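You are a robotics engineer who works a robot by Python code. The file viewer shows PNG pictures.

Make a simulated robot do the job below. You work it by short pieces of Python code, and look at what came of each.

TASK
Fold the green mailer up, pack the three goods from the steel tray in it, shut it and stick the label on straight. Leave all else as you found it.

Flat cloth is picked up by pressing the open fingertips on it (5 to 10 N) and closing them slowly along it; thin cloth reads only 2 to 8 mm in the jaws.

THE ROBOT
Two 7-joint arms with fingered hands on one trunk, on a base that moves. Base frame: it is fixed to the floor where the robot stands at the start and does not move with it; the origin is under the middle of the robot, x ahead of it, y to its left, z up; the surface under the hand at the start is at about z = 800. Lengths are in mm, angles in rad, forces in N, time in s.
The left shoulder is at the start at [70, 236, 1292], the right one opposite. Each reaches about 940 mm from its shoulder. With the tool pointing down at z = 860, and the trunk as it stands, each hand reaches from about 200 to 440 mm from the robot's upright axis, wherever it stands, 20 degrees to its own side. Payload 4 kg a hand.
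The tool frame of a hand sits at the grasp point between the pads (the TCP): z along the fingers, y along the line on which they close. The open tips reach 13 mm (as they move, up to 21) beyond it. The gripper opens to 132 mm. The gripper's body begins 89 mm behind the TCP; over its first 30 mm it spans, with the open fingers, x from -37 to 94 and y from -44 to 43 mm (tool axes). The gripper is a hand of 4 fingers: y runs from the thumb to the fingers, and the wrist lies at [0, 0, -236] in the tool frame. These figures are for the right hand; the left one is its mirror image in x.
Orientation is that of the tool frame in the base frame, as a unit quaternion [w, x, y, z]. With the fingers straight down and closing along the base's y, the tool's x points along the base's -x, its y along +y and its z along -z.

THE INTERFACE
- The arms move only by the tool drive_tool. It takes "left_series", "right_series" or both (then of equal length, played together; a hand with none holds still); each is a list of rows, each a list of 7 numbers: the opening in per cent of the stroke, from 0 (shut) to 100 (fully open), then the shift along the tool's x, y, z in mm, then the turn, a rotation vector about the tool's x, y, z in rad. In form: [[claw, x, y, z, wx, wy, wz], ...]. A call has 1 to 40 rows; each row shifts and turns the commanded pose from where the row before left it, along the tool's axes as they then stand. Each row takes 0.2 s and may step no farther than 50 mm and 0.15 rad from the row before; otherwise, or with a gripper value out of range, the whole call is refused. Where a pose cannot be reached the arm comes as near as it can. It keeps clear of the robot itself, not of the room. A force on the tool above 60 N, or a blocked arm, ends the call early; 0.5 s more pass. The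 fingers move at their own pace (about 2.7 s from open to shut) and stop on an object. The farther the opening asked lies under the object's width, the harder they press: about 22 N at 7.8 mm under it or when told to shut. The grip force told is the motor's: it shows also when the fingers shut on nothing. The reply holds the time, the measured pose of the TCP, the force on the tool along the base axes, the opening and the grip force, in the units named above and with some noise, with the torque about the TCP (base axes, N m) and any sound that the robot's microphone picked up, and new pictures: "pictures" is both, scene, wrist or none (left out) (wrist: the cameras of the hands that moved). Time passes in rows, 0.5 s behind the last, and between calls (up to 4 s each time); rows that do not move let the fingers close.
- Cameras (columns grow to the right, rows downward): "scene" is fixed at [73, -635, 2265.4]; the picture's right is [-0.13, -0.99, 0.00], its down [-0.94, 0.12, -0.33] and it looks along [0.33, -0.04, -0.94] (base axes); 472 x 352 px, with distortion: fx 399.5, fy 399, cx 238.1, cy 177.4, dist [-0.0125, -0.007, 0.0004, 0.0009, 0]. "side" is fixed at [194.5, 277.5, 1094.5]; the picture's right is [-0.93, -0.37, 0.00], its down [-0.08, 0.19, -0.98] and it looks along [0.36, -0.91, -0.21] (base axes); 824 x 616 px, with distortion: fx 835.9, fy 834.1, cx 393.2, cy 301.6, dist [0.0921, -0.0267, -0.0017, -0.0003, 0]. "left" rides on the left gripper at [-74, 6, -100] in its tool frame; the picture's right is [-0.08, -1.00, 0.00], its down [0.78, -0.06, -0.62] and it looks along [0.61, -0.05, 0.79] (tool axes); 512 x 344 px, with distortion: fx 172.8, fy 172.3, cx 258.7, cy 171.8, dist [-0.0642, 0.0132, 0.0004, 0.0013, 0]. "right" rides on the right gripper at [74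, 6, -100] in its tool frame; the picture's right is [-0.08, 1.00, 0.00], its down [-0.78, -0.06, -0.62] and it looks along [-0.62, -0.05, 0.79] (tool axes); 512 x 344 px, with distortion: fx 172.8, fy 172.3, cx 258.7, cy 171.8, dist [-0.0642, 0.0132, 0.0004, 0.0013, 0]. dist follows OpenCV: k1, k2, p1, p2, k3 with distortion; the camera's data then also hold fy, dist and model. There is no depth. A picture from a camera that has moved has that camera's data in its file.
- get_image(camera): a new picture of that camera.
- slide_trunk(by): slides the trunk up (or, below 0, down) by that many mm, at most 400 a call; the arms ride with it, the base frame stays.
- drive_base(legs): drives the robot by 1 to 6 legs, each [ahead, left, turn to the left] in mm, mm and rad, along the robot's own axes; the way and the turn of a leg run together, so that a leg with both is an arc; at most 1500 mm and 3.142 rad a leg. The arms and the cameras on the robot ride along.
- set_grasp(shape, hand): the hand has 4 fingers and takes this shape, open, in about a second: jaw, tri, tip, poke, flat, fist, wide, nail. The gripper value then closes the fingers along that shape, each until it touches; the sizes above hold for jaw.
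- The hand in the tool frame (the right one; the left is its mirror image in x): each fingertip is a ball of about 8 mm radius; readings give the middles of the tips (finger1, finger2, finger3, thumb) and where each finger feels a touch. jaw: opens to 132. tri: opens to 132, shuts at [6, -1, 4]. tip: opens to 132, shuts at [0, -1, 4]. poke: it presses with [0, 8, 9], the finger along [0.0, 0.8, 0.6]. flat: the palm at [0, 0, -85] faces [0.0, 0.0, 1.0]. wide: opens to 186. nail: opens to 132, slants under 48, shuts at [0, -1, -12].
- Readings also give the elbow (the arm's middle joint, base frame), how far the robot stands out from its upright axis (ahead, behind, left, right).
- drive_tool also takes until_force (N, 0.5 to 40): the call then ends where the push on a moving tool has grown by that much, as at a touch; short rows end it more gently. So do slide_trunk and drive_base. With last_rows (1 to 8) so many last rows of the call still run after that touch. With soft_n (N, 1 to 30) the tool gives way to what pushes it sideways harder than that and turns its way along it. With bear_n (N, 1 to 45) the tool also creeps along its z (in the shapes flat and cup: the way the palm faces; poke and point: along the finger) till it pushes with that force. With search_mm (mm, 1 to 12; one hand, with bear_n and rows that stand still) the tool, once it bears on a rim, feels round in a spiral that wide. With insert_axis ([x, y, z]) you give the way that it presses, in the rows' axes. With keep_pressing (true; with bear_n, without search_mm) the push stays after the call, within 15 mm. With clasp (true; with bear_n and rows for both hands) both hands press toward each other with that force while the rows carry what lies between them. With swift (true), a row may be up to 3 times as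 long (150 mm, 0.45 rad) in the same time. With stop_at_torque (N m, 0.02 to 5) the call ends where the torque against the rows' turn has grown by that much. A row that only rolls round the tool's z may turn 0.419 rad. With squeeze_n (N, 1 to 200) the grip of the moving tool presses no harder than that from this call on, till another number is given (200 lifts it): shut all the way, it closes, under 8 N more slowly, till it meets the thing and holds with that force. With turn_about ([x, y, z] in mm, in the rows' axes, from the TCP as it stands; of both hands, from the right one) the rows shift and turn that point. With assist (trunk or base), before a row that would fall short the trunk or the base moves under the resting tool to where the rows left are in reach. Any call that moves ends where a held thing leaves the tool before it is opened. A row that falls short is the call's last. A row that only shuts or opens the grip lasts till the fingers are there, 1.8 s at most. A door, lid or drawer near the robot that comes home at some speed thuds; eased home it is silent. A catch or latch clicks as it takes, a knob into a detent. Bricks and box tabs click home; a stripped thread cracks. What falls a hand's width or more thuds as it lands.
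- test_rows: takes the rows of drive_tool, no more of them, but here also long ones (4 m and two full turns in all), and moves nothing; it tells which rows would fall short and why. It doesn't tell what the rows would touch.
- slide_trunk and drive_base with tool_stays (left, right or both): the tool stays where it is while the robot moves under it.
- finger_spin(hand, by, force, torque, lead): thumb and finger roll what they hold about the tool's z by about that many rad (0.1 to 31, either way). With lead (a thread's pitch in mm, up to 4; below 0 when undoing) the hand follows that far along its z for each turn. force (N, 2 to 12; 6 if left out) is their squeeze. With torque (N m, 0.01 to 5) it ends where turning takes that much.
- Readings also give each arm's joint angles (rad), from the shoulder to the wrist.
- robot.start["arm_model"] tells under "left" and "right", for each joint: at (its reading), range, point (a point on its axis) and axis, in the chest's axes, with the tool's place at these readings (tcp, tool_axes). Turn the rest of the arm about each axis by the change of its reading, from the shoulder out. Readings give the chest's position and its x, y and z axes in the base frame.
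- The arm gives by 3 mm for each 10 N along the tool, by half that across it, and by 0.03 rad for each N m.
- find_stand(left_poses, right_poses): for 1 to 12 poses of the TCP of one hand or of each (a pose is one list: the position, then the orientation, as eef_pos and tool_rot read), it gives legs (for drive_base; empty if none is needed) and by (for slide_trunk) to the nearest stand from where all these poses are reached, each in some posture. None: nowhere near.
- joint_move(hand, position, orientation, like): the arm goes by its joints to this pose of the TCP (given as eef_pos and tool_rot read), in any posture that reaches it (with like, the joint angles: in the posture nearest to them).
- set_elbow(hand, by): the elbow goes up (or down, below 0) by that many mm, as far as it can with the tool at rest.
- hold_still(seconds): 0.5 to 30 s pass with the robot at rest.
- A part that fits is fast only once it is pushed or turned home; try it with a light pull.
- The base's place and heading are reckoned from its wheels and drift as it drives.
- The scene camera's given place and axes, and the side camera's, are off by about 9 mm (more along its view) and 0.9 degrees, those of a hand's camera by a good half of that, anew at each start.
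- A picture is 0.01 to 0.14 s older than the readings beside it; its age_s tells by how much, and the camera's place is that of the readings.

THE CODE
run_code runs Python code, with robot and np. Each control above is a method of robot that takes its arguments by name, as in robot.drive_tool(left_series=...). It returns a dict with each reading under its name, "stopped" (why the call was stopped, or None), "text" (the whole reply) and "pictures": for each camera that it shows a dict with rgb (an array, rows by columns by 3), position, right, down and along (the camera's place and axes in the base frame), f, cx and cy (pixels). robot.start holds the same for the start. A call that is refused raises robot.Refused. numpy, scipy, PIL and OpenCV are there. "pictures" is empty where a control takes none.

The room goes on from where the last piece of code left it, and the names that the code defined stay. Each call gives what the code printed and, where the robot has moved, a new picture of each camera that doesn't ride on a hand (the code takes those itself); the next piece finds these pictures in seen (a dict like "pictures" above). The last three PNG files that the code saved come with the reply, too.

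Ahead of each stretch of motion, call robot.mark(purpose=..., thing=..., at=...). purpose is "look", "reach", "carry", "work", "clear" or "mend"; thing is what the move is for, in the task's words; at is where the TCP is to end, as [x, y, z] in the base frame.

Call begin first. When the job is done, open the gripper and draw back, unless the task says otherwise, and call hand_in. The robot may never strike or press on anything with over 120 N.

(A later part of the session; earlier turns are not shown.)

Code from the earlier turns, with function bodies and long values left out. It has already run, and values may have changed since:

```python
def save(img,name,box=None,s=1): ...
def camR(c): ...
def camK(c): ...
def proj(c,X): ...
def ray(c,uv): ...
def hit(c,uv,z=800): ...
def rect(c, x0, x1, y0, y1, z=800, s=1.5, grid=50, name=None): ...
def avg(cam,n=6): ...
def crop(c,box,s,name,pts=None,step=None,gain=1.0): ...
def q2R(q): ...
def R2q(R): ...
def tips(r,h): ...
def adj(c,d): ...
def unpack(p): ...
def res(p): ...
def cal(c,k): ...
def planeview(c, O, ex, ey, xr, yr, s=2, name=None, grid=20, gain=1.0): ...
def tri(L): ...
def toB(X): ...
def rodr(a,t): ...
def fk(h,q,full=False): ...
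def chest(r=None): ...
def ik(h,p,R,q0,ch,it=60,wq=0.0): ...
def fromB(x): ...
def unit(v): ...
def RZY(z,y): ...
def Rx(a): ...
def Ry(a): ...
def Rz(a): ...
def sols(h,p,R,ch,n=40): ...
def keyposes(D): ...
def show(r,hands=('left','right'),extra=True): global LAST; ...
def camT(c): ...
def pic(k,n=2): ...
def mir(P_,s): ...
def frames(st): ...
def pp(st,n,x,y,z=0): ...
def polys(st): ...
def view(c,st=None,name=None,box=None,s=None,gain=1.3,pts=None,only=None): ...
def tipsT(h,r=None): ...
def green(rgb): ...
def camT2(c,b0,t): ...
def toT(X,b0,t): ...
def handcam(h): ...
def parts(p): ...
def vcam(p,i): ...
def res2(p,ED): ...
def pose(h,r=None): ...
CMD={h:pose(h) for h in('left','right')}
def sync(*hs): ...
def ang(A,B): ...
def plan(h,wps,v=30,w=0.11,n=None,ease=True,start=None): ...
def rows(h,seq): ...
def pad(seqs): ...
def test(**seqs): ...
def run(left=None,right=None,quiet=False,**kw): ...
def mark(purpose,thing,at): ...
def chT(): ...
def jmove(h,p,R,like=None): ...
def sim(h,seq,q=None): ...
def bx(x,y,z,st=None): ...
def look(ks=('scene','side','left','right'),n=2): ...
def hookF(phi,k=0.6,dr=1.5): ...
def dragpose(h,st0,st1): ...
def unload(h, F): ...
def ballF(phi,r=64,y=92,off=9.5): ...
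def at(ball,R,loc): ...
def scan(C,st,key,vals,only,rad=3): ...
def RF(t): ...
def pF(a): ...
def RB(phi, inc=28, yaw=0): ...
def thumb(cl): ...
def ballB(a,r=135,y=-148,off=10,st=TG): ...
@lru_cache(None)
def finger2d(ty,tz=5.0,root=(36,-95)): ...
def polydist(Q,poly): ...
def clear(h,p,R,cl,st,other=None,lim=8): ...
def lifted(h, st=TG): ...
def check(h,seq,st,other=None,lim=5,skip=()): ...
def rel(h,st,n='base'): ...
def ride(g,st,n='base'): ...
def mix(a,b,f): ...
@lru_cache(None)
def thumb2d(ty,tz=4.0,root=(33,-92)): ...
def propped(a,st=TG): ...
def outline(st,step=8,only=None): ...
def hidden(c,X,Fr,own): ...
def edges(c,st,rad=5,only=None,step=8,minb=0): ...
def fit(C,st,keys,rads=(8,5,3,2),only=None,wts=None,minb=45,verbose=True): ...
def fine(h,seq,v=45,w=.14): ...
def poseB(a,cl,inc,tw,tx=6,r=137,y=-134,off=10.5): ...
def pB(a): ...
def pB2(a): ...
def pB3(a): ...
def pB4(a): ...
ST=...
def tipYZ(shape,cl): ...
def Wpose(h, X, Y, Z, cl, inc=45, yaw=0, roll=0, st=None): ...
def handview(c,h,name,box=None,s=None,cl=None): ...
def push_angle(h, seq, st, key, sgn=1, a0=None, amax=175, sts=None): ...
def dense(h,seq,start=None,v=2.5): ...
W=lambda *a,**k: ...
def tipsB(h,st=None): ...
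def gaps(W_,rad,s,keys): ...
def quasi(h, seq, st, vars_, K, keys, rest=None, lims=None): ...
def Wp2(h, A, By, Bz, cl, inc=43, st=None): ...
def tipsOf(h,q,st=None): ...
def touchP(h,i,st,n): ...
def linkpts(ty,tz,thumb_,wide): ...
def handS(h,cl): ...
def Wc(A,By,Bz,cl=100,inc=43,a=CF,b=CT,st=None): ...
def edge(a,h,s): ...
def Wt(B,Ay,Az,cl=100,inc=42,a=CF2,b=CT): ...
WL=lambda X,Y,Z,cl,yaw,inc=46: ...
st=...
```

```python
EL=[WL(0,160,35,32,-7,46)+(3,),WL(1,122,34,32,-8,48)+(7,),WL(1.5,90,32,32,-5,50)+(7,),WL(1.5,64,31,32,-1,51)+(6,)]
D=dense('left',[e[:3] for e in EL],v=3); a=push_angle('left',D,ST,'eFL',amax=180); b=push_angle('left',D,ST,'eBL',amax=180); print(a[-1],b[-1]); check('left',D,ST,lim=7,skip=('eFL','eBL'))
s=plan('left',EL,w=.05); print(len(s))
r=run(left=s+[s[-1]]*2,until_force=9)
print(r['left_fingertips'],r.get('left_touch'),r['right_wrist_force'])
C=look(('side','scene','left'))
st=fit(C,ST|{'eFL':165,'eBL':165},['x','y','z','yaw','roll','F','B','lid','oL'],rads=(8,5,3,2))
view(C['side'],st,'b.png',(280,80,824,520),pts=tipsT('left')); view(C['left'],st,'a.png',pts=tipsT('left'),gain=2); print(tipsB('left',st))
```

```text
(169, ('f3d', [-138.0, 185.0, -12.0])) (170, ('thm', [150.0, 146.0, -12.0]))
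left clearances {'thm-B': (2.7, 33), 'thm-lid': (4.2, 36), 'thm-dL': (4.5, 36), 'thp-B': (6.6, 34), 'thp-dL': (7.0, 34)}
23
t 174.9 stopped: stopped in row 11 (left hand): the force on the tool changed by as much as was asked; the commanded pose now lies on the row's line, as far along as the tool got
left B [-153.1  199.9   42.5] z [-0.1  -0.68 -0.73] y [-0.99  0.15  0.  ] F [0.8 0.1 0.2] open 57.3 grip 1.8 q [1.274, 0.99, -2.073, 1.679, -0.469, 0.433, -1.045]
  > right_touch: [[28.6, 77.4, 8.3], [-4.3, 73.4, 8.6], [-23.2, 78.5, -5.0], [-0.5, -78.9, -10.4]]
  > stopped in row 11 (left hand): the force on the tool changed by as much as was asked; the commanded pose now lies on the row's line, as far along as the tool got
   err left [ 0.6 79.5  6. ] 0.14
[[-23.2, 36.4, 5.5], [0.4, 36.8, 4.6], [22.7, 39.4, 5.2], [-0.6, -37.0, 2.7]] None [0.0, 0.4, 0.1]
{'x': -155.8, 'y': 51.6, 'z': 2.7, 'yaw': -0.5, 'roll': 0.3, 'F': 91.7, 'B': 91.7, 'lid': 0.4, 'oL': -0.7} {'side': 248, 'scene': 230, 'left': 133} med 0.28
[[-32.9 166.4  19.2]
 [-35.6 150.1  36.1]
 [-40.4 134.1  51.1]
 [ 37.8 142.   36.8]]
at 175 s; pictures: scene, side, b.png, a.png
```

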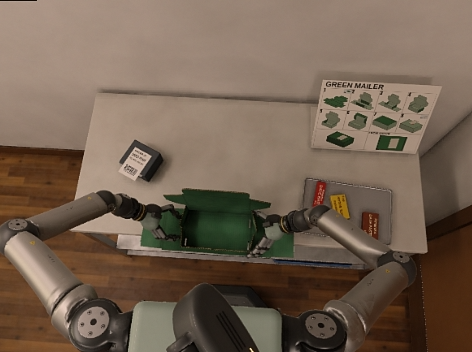

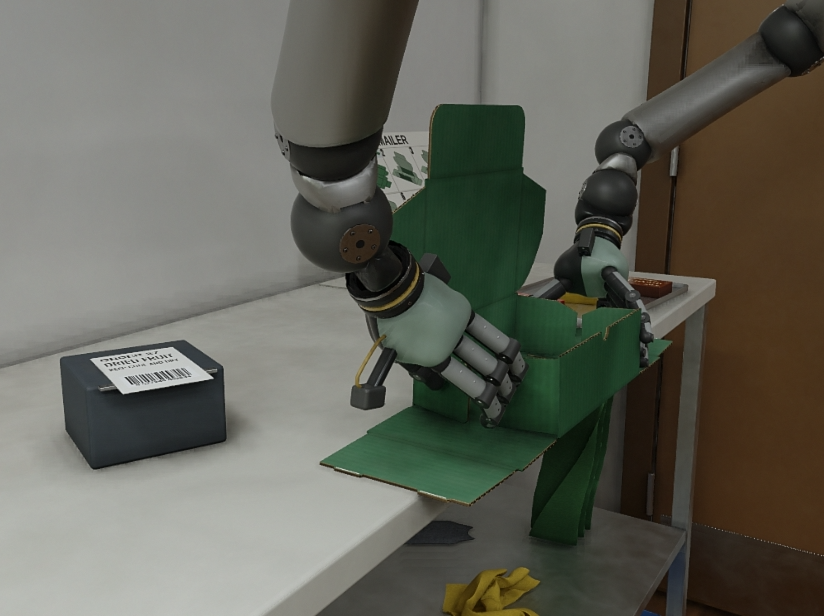

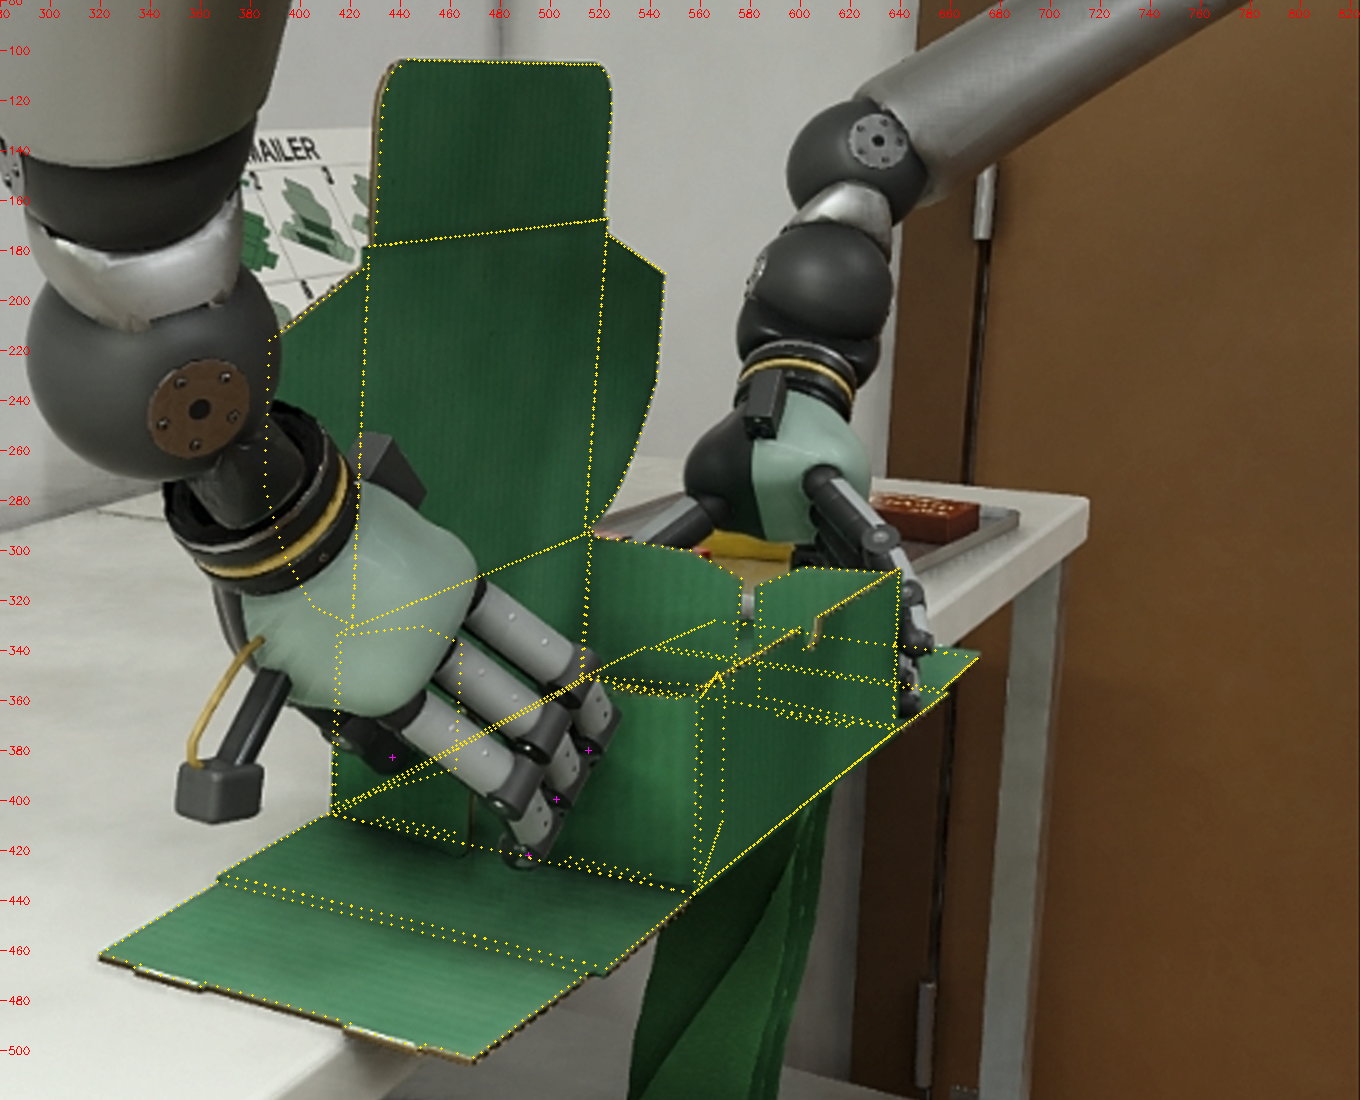

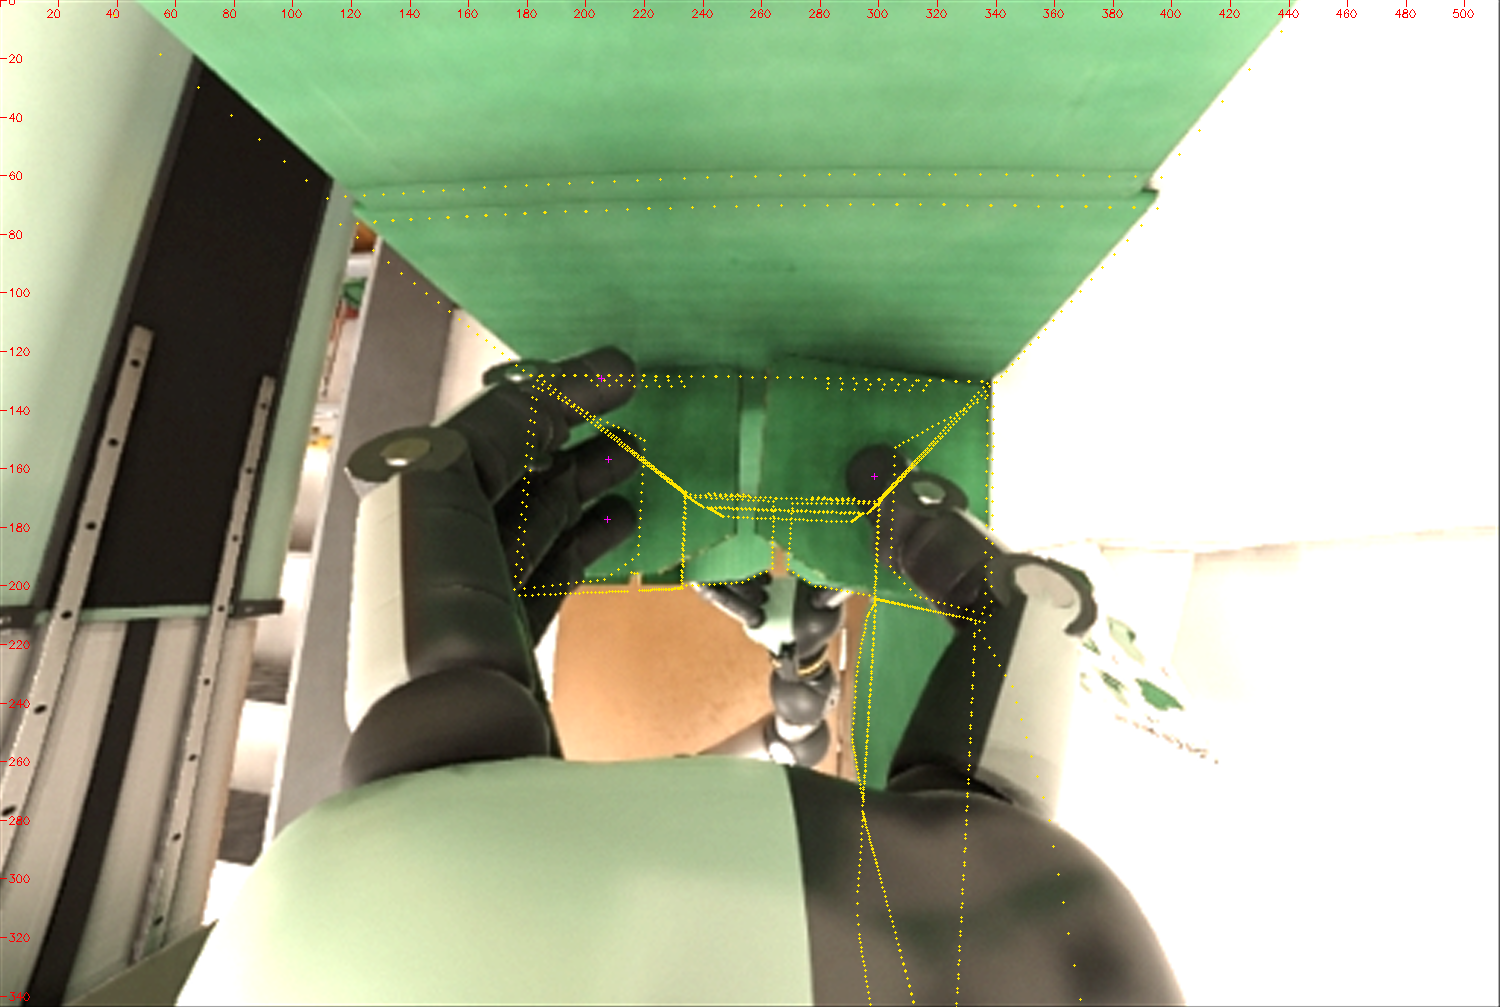

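```python
C=look(('side','scene','left'),n=3)
st=fit(C,ST|{'eFL':87,'eBL':78},['x','y','z','yaw','roll','F','B','lid','oL','eFL','eBL'],rads=(6,4,3,2))
view(C['side'],st,'b.png',(380,310,600,470),gain=2.2); view(C['left'],st,'a.png',(160,95,360,225),gain=2); view(C['left'],None,'c.png',(160,95,360,225),gain=2); print(tipsB('left',st))
for i in range(4): print(i,touchP('right',i,st,'base'))
```

```text
{'x': -155.6, 'y': 50.7, 'z': 2.5, 'yaw': -0.6, 'roll': 0.3, 'F': 91.8, 'B': 91.5, 'lid': 0.8, 'oL': -0.8, 'eFL': 84.3, 'eBL': 77.0} {'side': 249, 'scene': 258, 'left': 127} med 0.32
[[-33.3 167.2  19.4]
 [-35.9 151.   36.3]
 [-40.7 134.9  51.3]
 [ 37.5 142.9  37. ]]
0 [ -76.  -147.9   -2.9]
1 [ -74.1 -125.    21. ]
2 [ -78.6 -122.8   44.3]
3 [  79.4 -122.    25.5]
at 175 s; pictures: b.png, a.png, c.png
```

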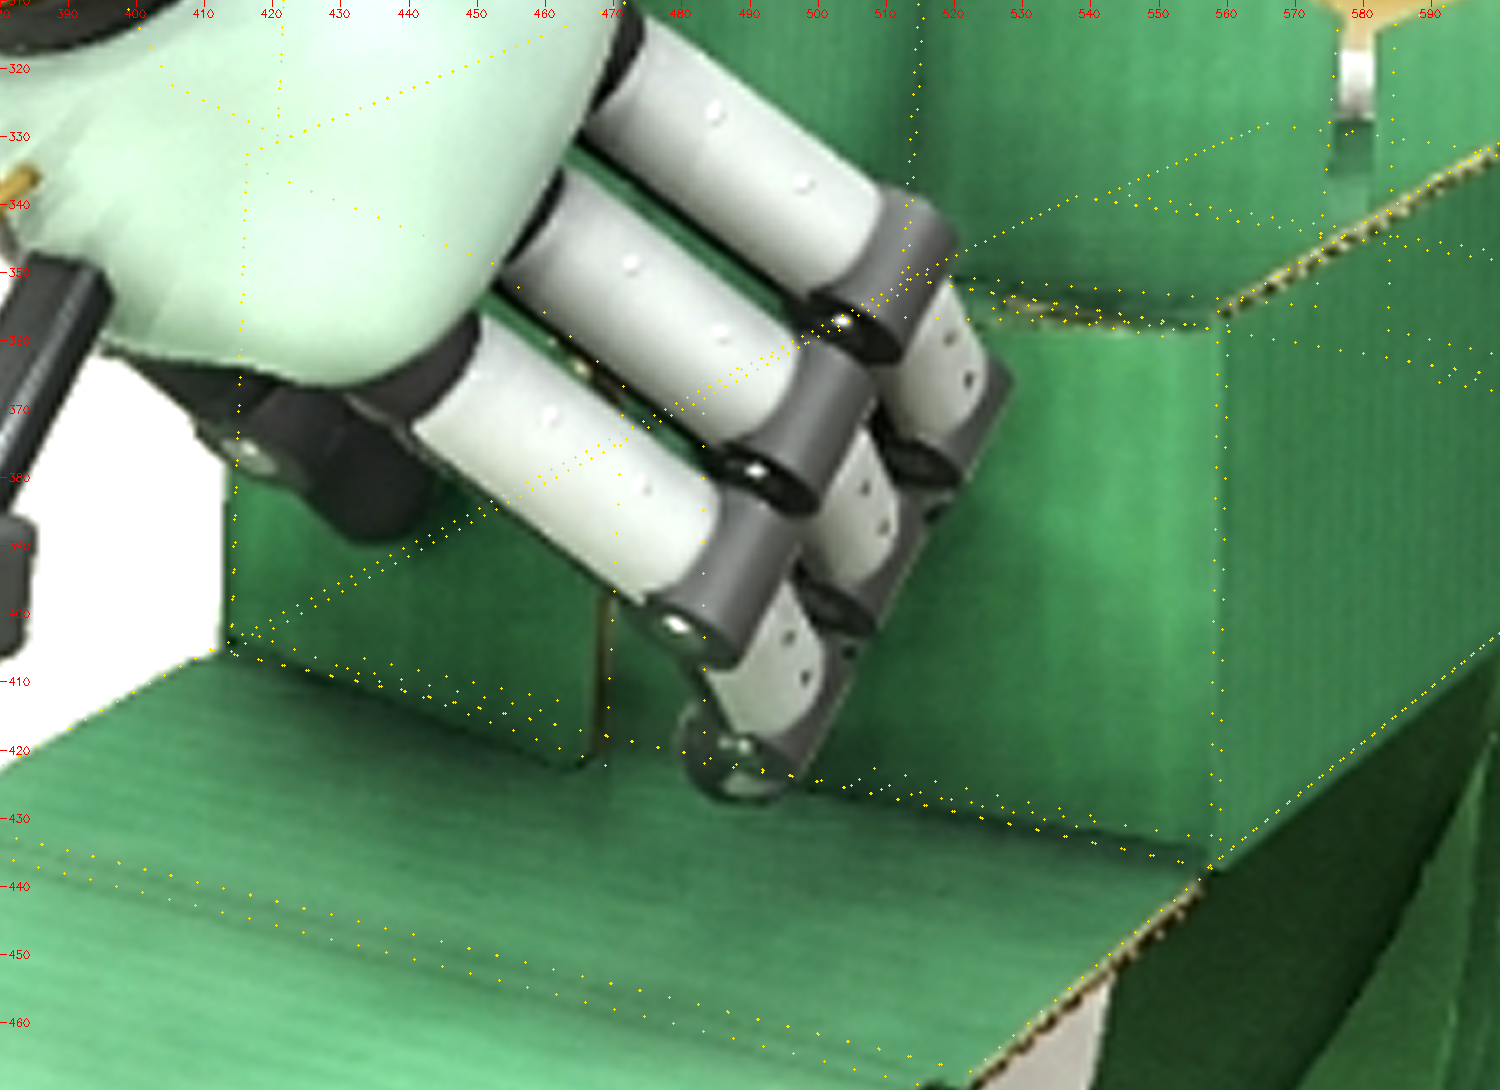

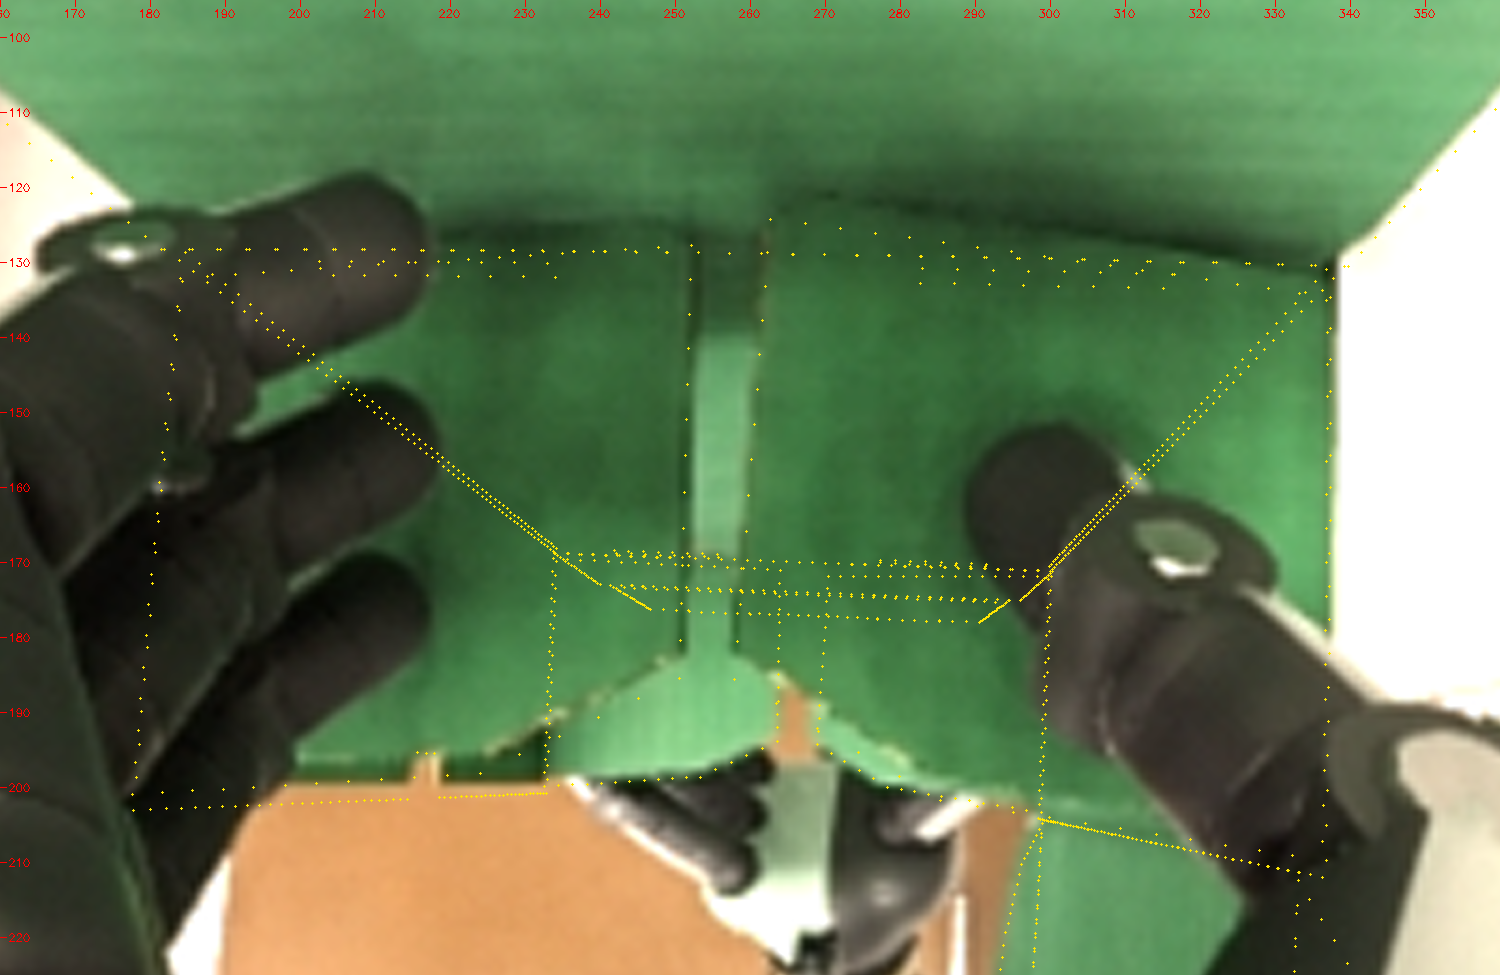

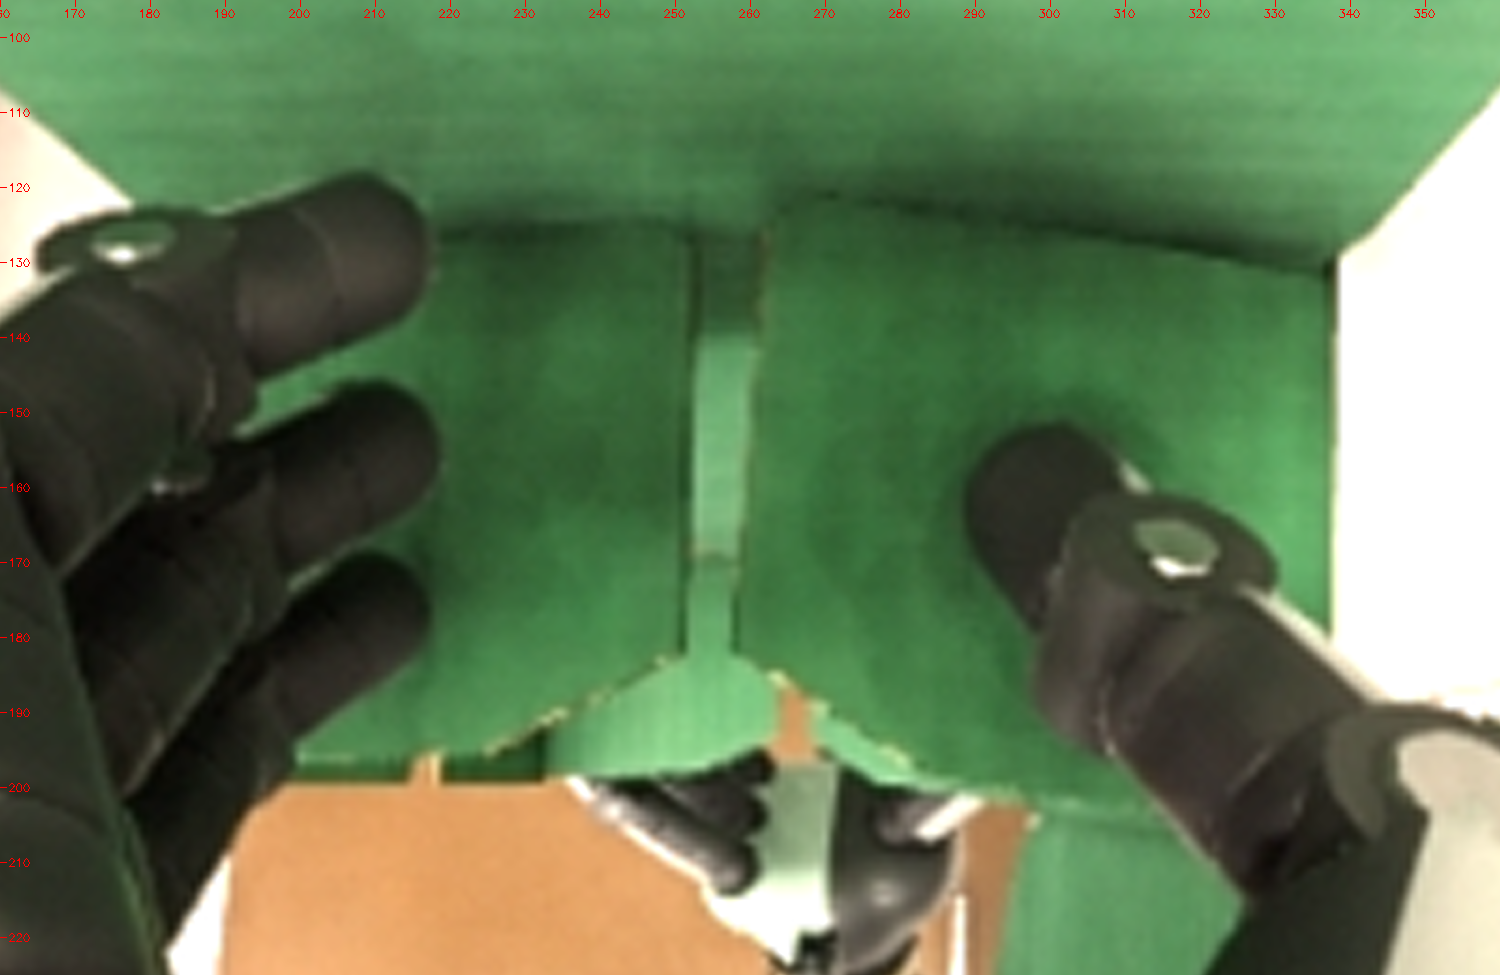

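```python
ST.update({k:st[k] for k in('x','y','z','roll','yaw','F','B','lid','oL','eFL','eBL')})
sync('left')
e1=Wp2('left',(-26,139,46),145,40,18,46); e2=Wp2('left',(-26,121,45),123,41,18,46)
print(tipsOf('left',e1),tipsOf('left',e2)); print(clear('left',*e2,ST,lim=8))
mark('work','the left ears of the green mailer',e2[0])
s=plan('left',[e1+(3,),e2+(3,)],w=.05); print(len(s))
r=run(left=s+[s[-1]]*3,until_force=16)
print(r['left_fingertips'],r.get('left_touch'),r['right_wrist_force'],r['right_fingertips'])
C=look(('side','scene','left'),n=3)
st=fit(C,ST|{'eFL':92,'eBL':92},['x','y','z','yaw','roll','F','B','lid','oL','eFL','eBL'],rads=(6,4,3,2))
view(C['side'],st,'b.png',(380,310,600,470),gain=2.2); view(C['left'],st,'a.png',(160,95,360,225),gain=2); print(tipsB('left',st))
```

```text
{'f1tip': [-14.0, 170.0, 15.0], 'f2tip': [-20.0, 155.0, 30.0], 'f3tip': [-26.0, 139.0, 46.0], 'thtip': [29.0, 145.0, 39.0], 'cam': [16.0, 263.0, 77.0]} {'f1tip': [-10.0, 151.0, 14.0], 'f2tip': [-18.0, 136.0, 30.0], 'f3tip': [-26.0, 121.0, 45.0], 'thtip': [29.0, 123.0, 40.0], 'cam': [24.0, 242.0, 77.0]}
{'f2tip-eFL': 2.2, 'f2d-eFL': 5.3, 'f3tip-eFL': -5.9, 'f3d-eFL': -9.0, 'f3m-eFL': 6.9, 'thtip-eBL': -2.7, 'thd-eBL': -8.8, 'thm-eBL': -3.6, 'f1tip-oL': 6.5, 'f1d-oL': 7.5}
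13
t 178.3 stopped: None
left B [-149.7  188.3   38. ] z [-0.07 -0.69 -0.73] y [-0.94  0.29 -0.19] F [-0.3  9.5 -0.3] open 33.8 grip 0.0 q [1.269, 0.976, -2.093, 1.695, -0.412, 0.393, -1.262]
  > left_touch: [-, -, [27.7, 24.7, 13.4], [6.0, -29.0, 14.8]]
  > right_touch: [[28.3, 77.1, 6.8], [-3.5, 71.6, 7.4], [-24.7, 78.9, -4.9], [-0.8, -78.1, -11.8]]
   err left [-0.7  5.1 -3. ] 0.012
[[-22.7, 24.8, 4.2], [-0.6, 23.5, 4.3], [22.7, 23.8, 5.3], [0.1, -25.8, 3.7]] [None, None, [27.7, 24.7, 13.4], [6.0, -29.0, 14.8]] [-1.9, -9.1, 0.2] [[23.0, 78.0, 2.9], [0.0, 73.5, 3.8], [-23.1, 85.3, -0.9], [-0.2, -87.7, -3.6]]
{'x': -154.1, 'y': 45.8, 'z': 1.7, 'yaw': -1.0, 'roll': 0.2, 'F': 91.9, 'B': 91.1, 'lid': 0.7, 'oL': -0.0, 'eFL': 90.9, 'eBL': 88.9} {'side': 251, 'scene': 261, 'left': 76} med 0.31
[[-14.2 161.9  13. ]
 [-20.2 146.6  27.9]
 [-28.2 130.4  42.6]
 [ 26.1 133.   38.1]]
at 178 s; pictures: scene, side, b.png, a.png
```

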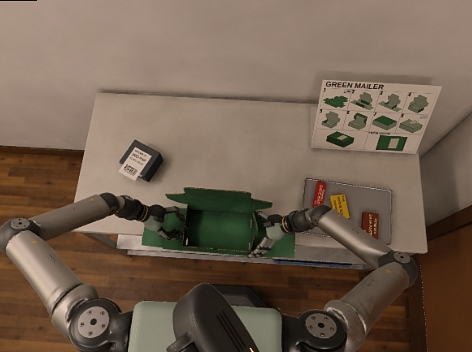

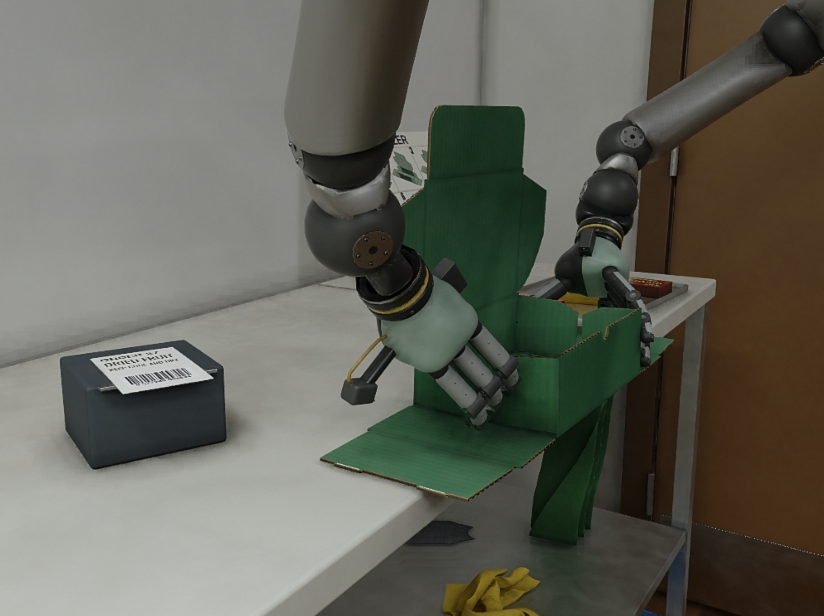

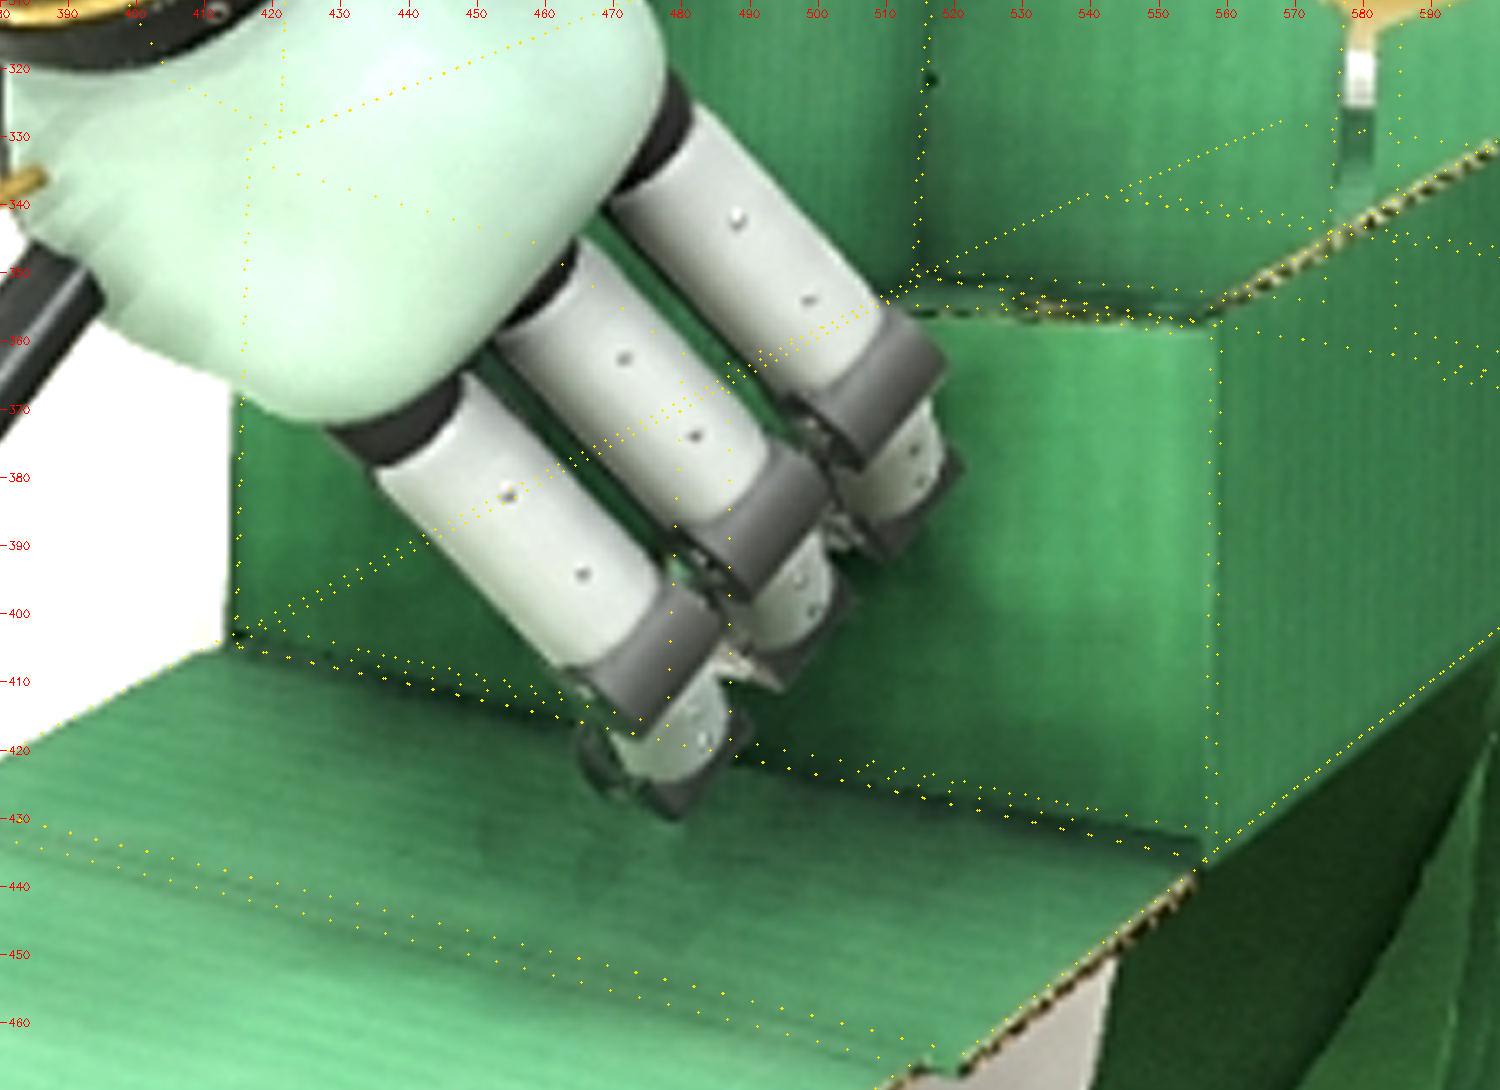

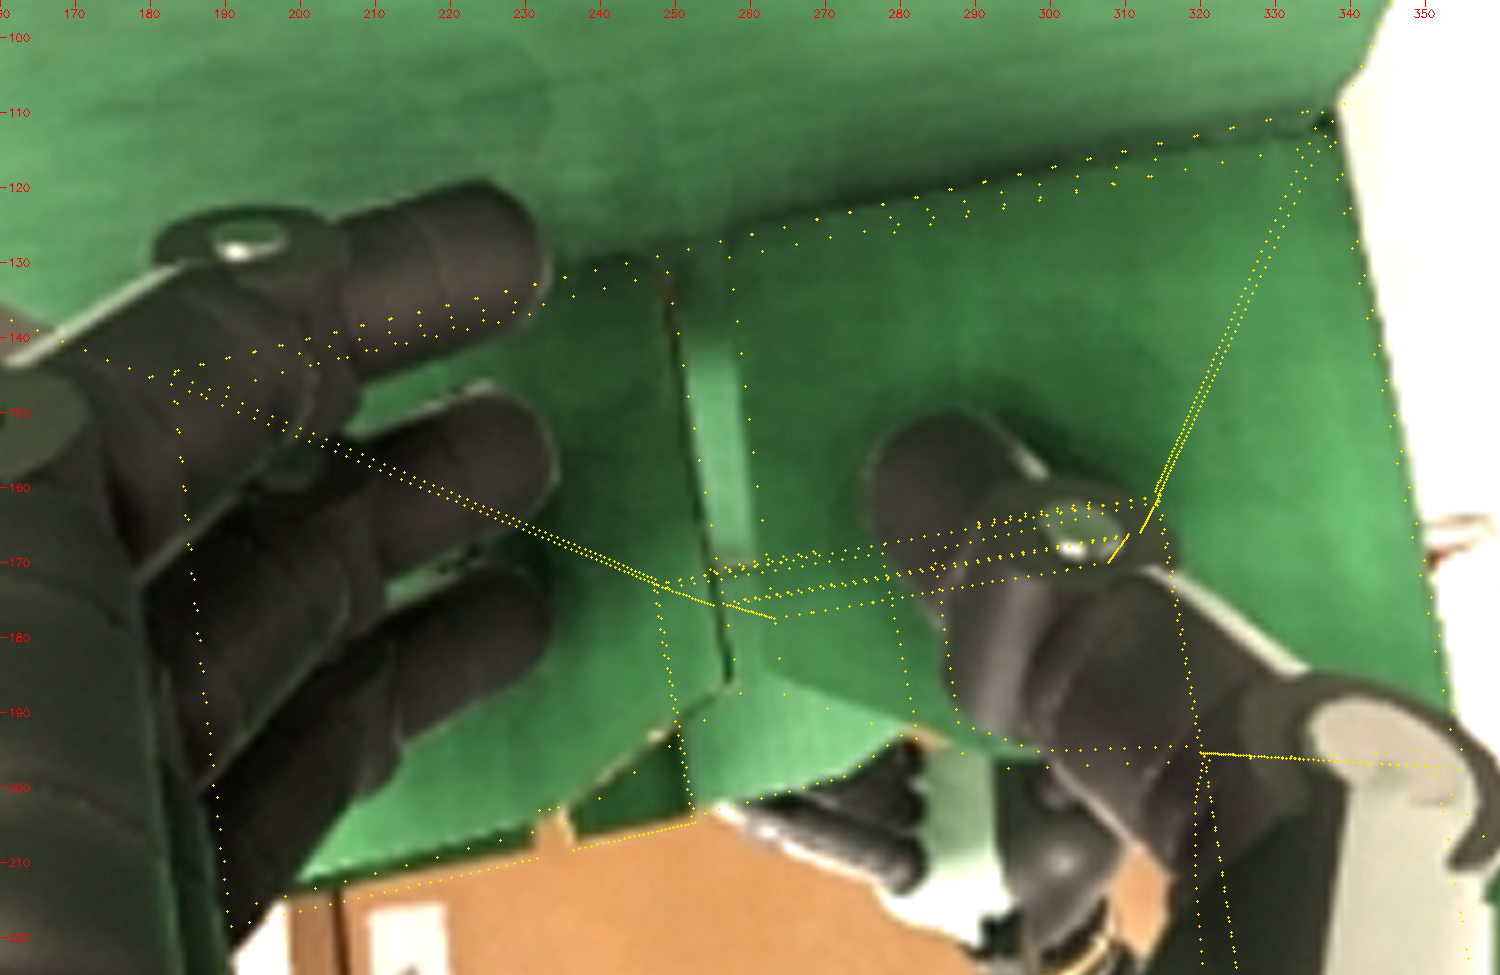

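```python
p,R=CMD['left']; R2=Rz(3)@R
s=plan('left',[(p+[0,-6,1],R2,18,2)]); 
r=run(left=s+[s[-1]]*3,until_force=7)
print(r['left_fingertips'],r.get('left_touch'),r.get('left_mean force'),r['right_fingertips'])
C=look(('side','scene','left'),n=3)
st=fit(C,st|{'eFL':93,'eBL':93},['x','y','z','yaw','roll','F','B','lid','oL','eFL','eBL'],rads=(6,4,3,2))
view(C['side'],None,'b.png',(380,310,600,470),gain=2.2); view(C['left'],st,'a.png',(160,95,360,225),gain=2); print(tipsB('left',st)); print([touchP('left',i,st,'base') for i in(2,3) if r['left_touch'][i]])
```

```text
t 179.9 stopped: None
left B [-148.9  183.4   41.4] z [-0.04 -0.69 -0.72] y [-0.95  0.25 -0.18] F [0.1 9.9 0. ] open 35.2 grip 0.0 q [1.251, 0.986, -2.075, 1.719, -0.391, 0.354, -1.222]
  > left_touch: [-, -, [28.8, 24.9, 15.4], [6.6, -31.1, 13.9]]
  > right_touch: [[27.8, 77.6, 7.7], [-4.1, 72.3, 8.1], [-24.3, 79.4, -5.0], [-1.5, -78.0, -12.1]]
   err left [ 0.1  6.3 -0.6] 0.012
[[-22.7, 24.8, 4.2], [-0.6, 23.5, 4.3], [21.6, 25.0, 6.1], [-0.1, -28.3, 4.1]] [None, None, [28.8, 24.9, 15.4], [6.6, -31.1, 13.9]] [1.98, 9.65, 0.01] [[23.0, 78.0, 2.9], [0.0, 73.5, 3.8], [-23.1, 85.3, -0.9], [-0.2, -87.7, -3.6]]
{'x': -154.3, 'y': 46.5, 'z': 1.8, 'yaw': -1.0, 'roll': 0.3, 'F': 91.7, 'B': 91.2, 'lid': 0.7, 'oL': 0.1, 'eFL': 97.9, 'eBL': 96.5} {'side': 257, 'scene': 260, 'left': 94} med 0.32
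[[-14.  155.6  16.2]
 [-19.3 140.2  31.1]
 [-27.4 124.1  44.4]
 [ 30.  127.9  41.2]]
[array([-29.7, 112.7,  42.5]), array([ 30.4, 115.9,  39.2])]
at 180 s; pictures: scene, side, b.png, a.png
```

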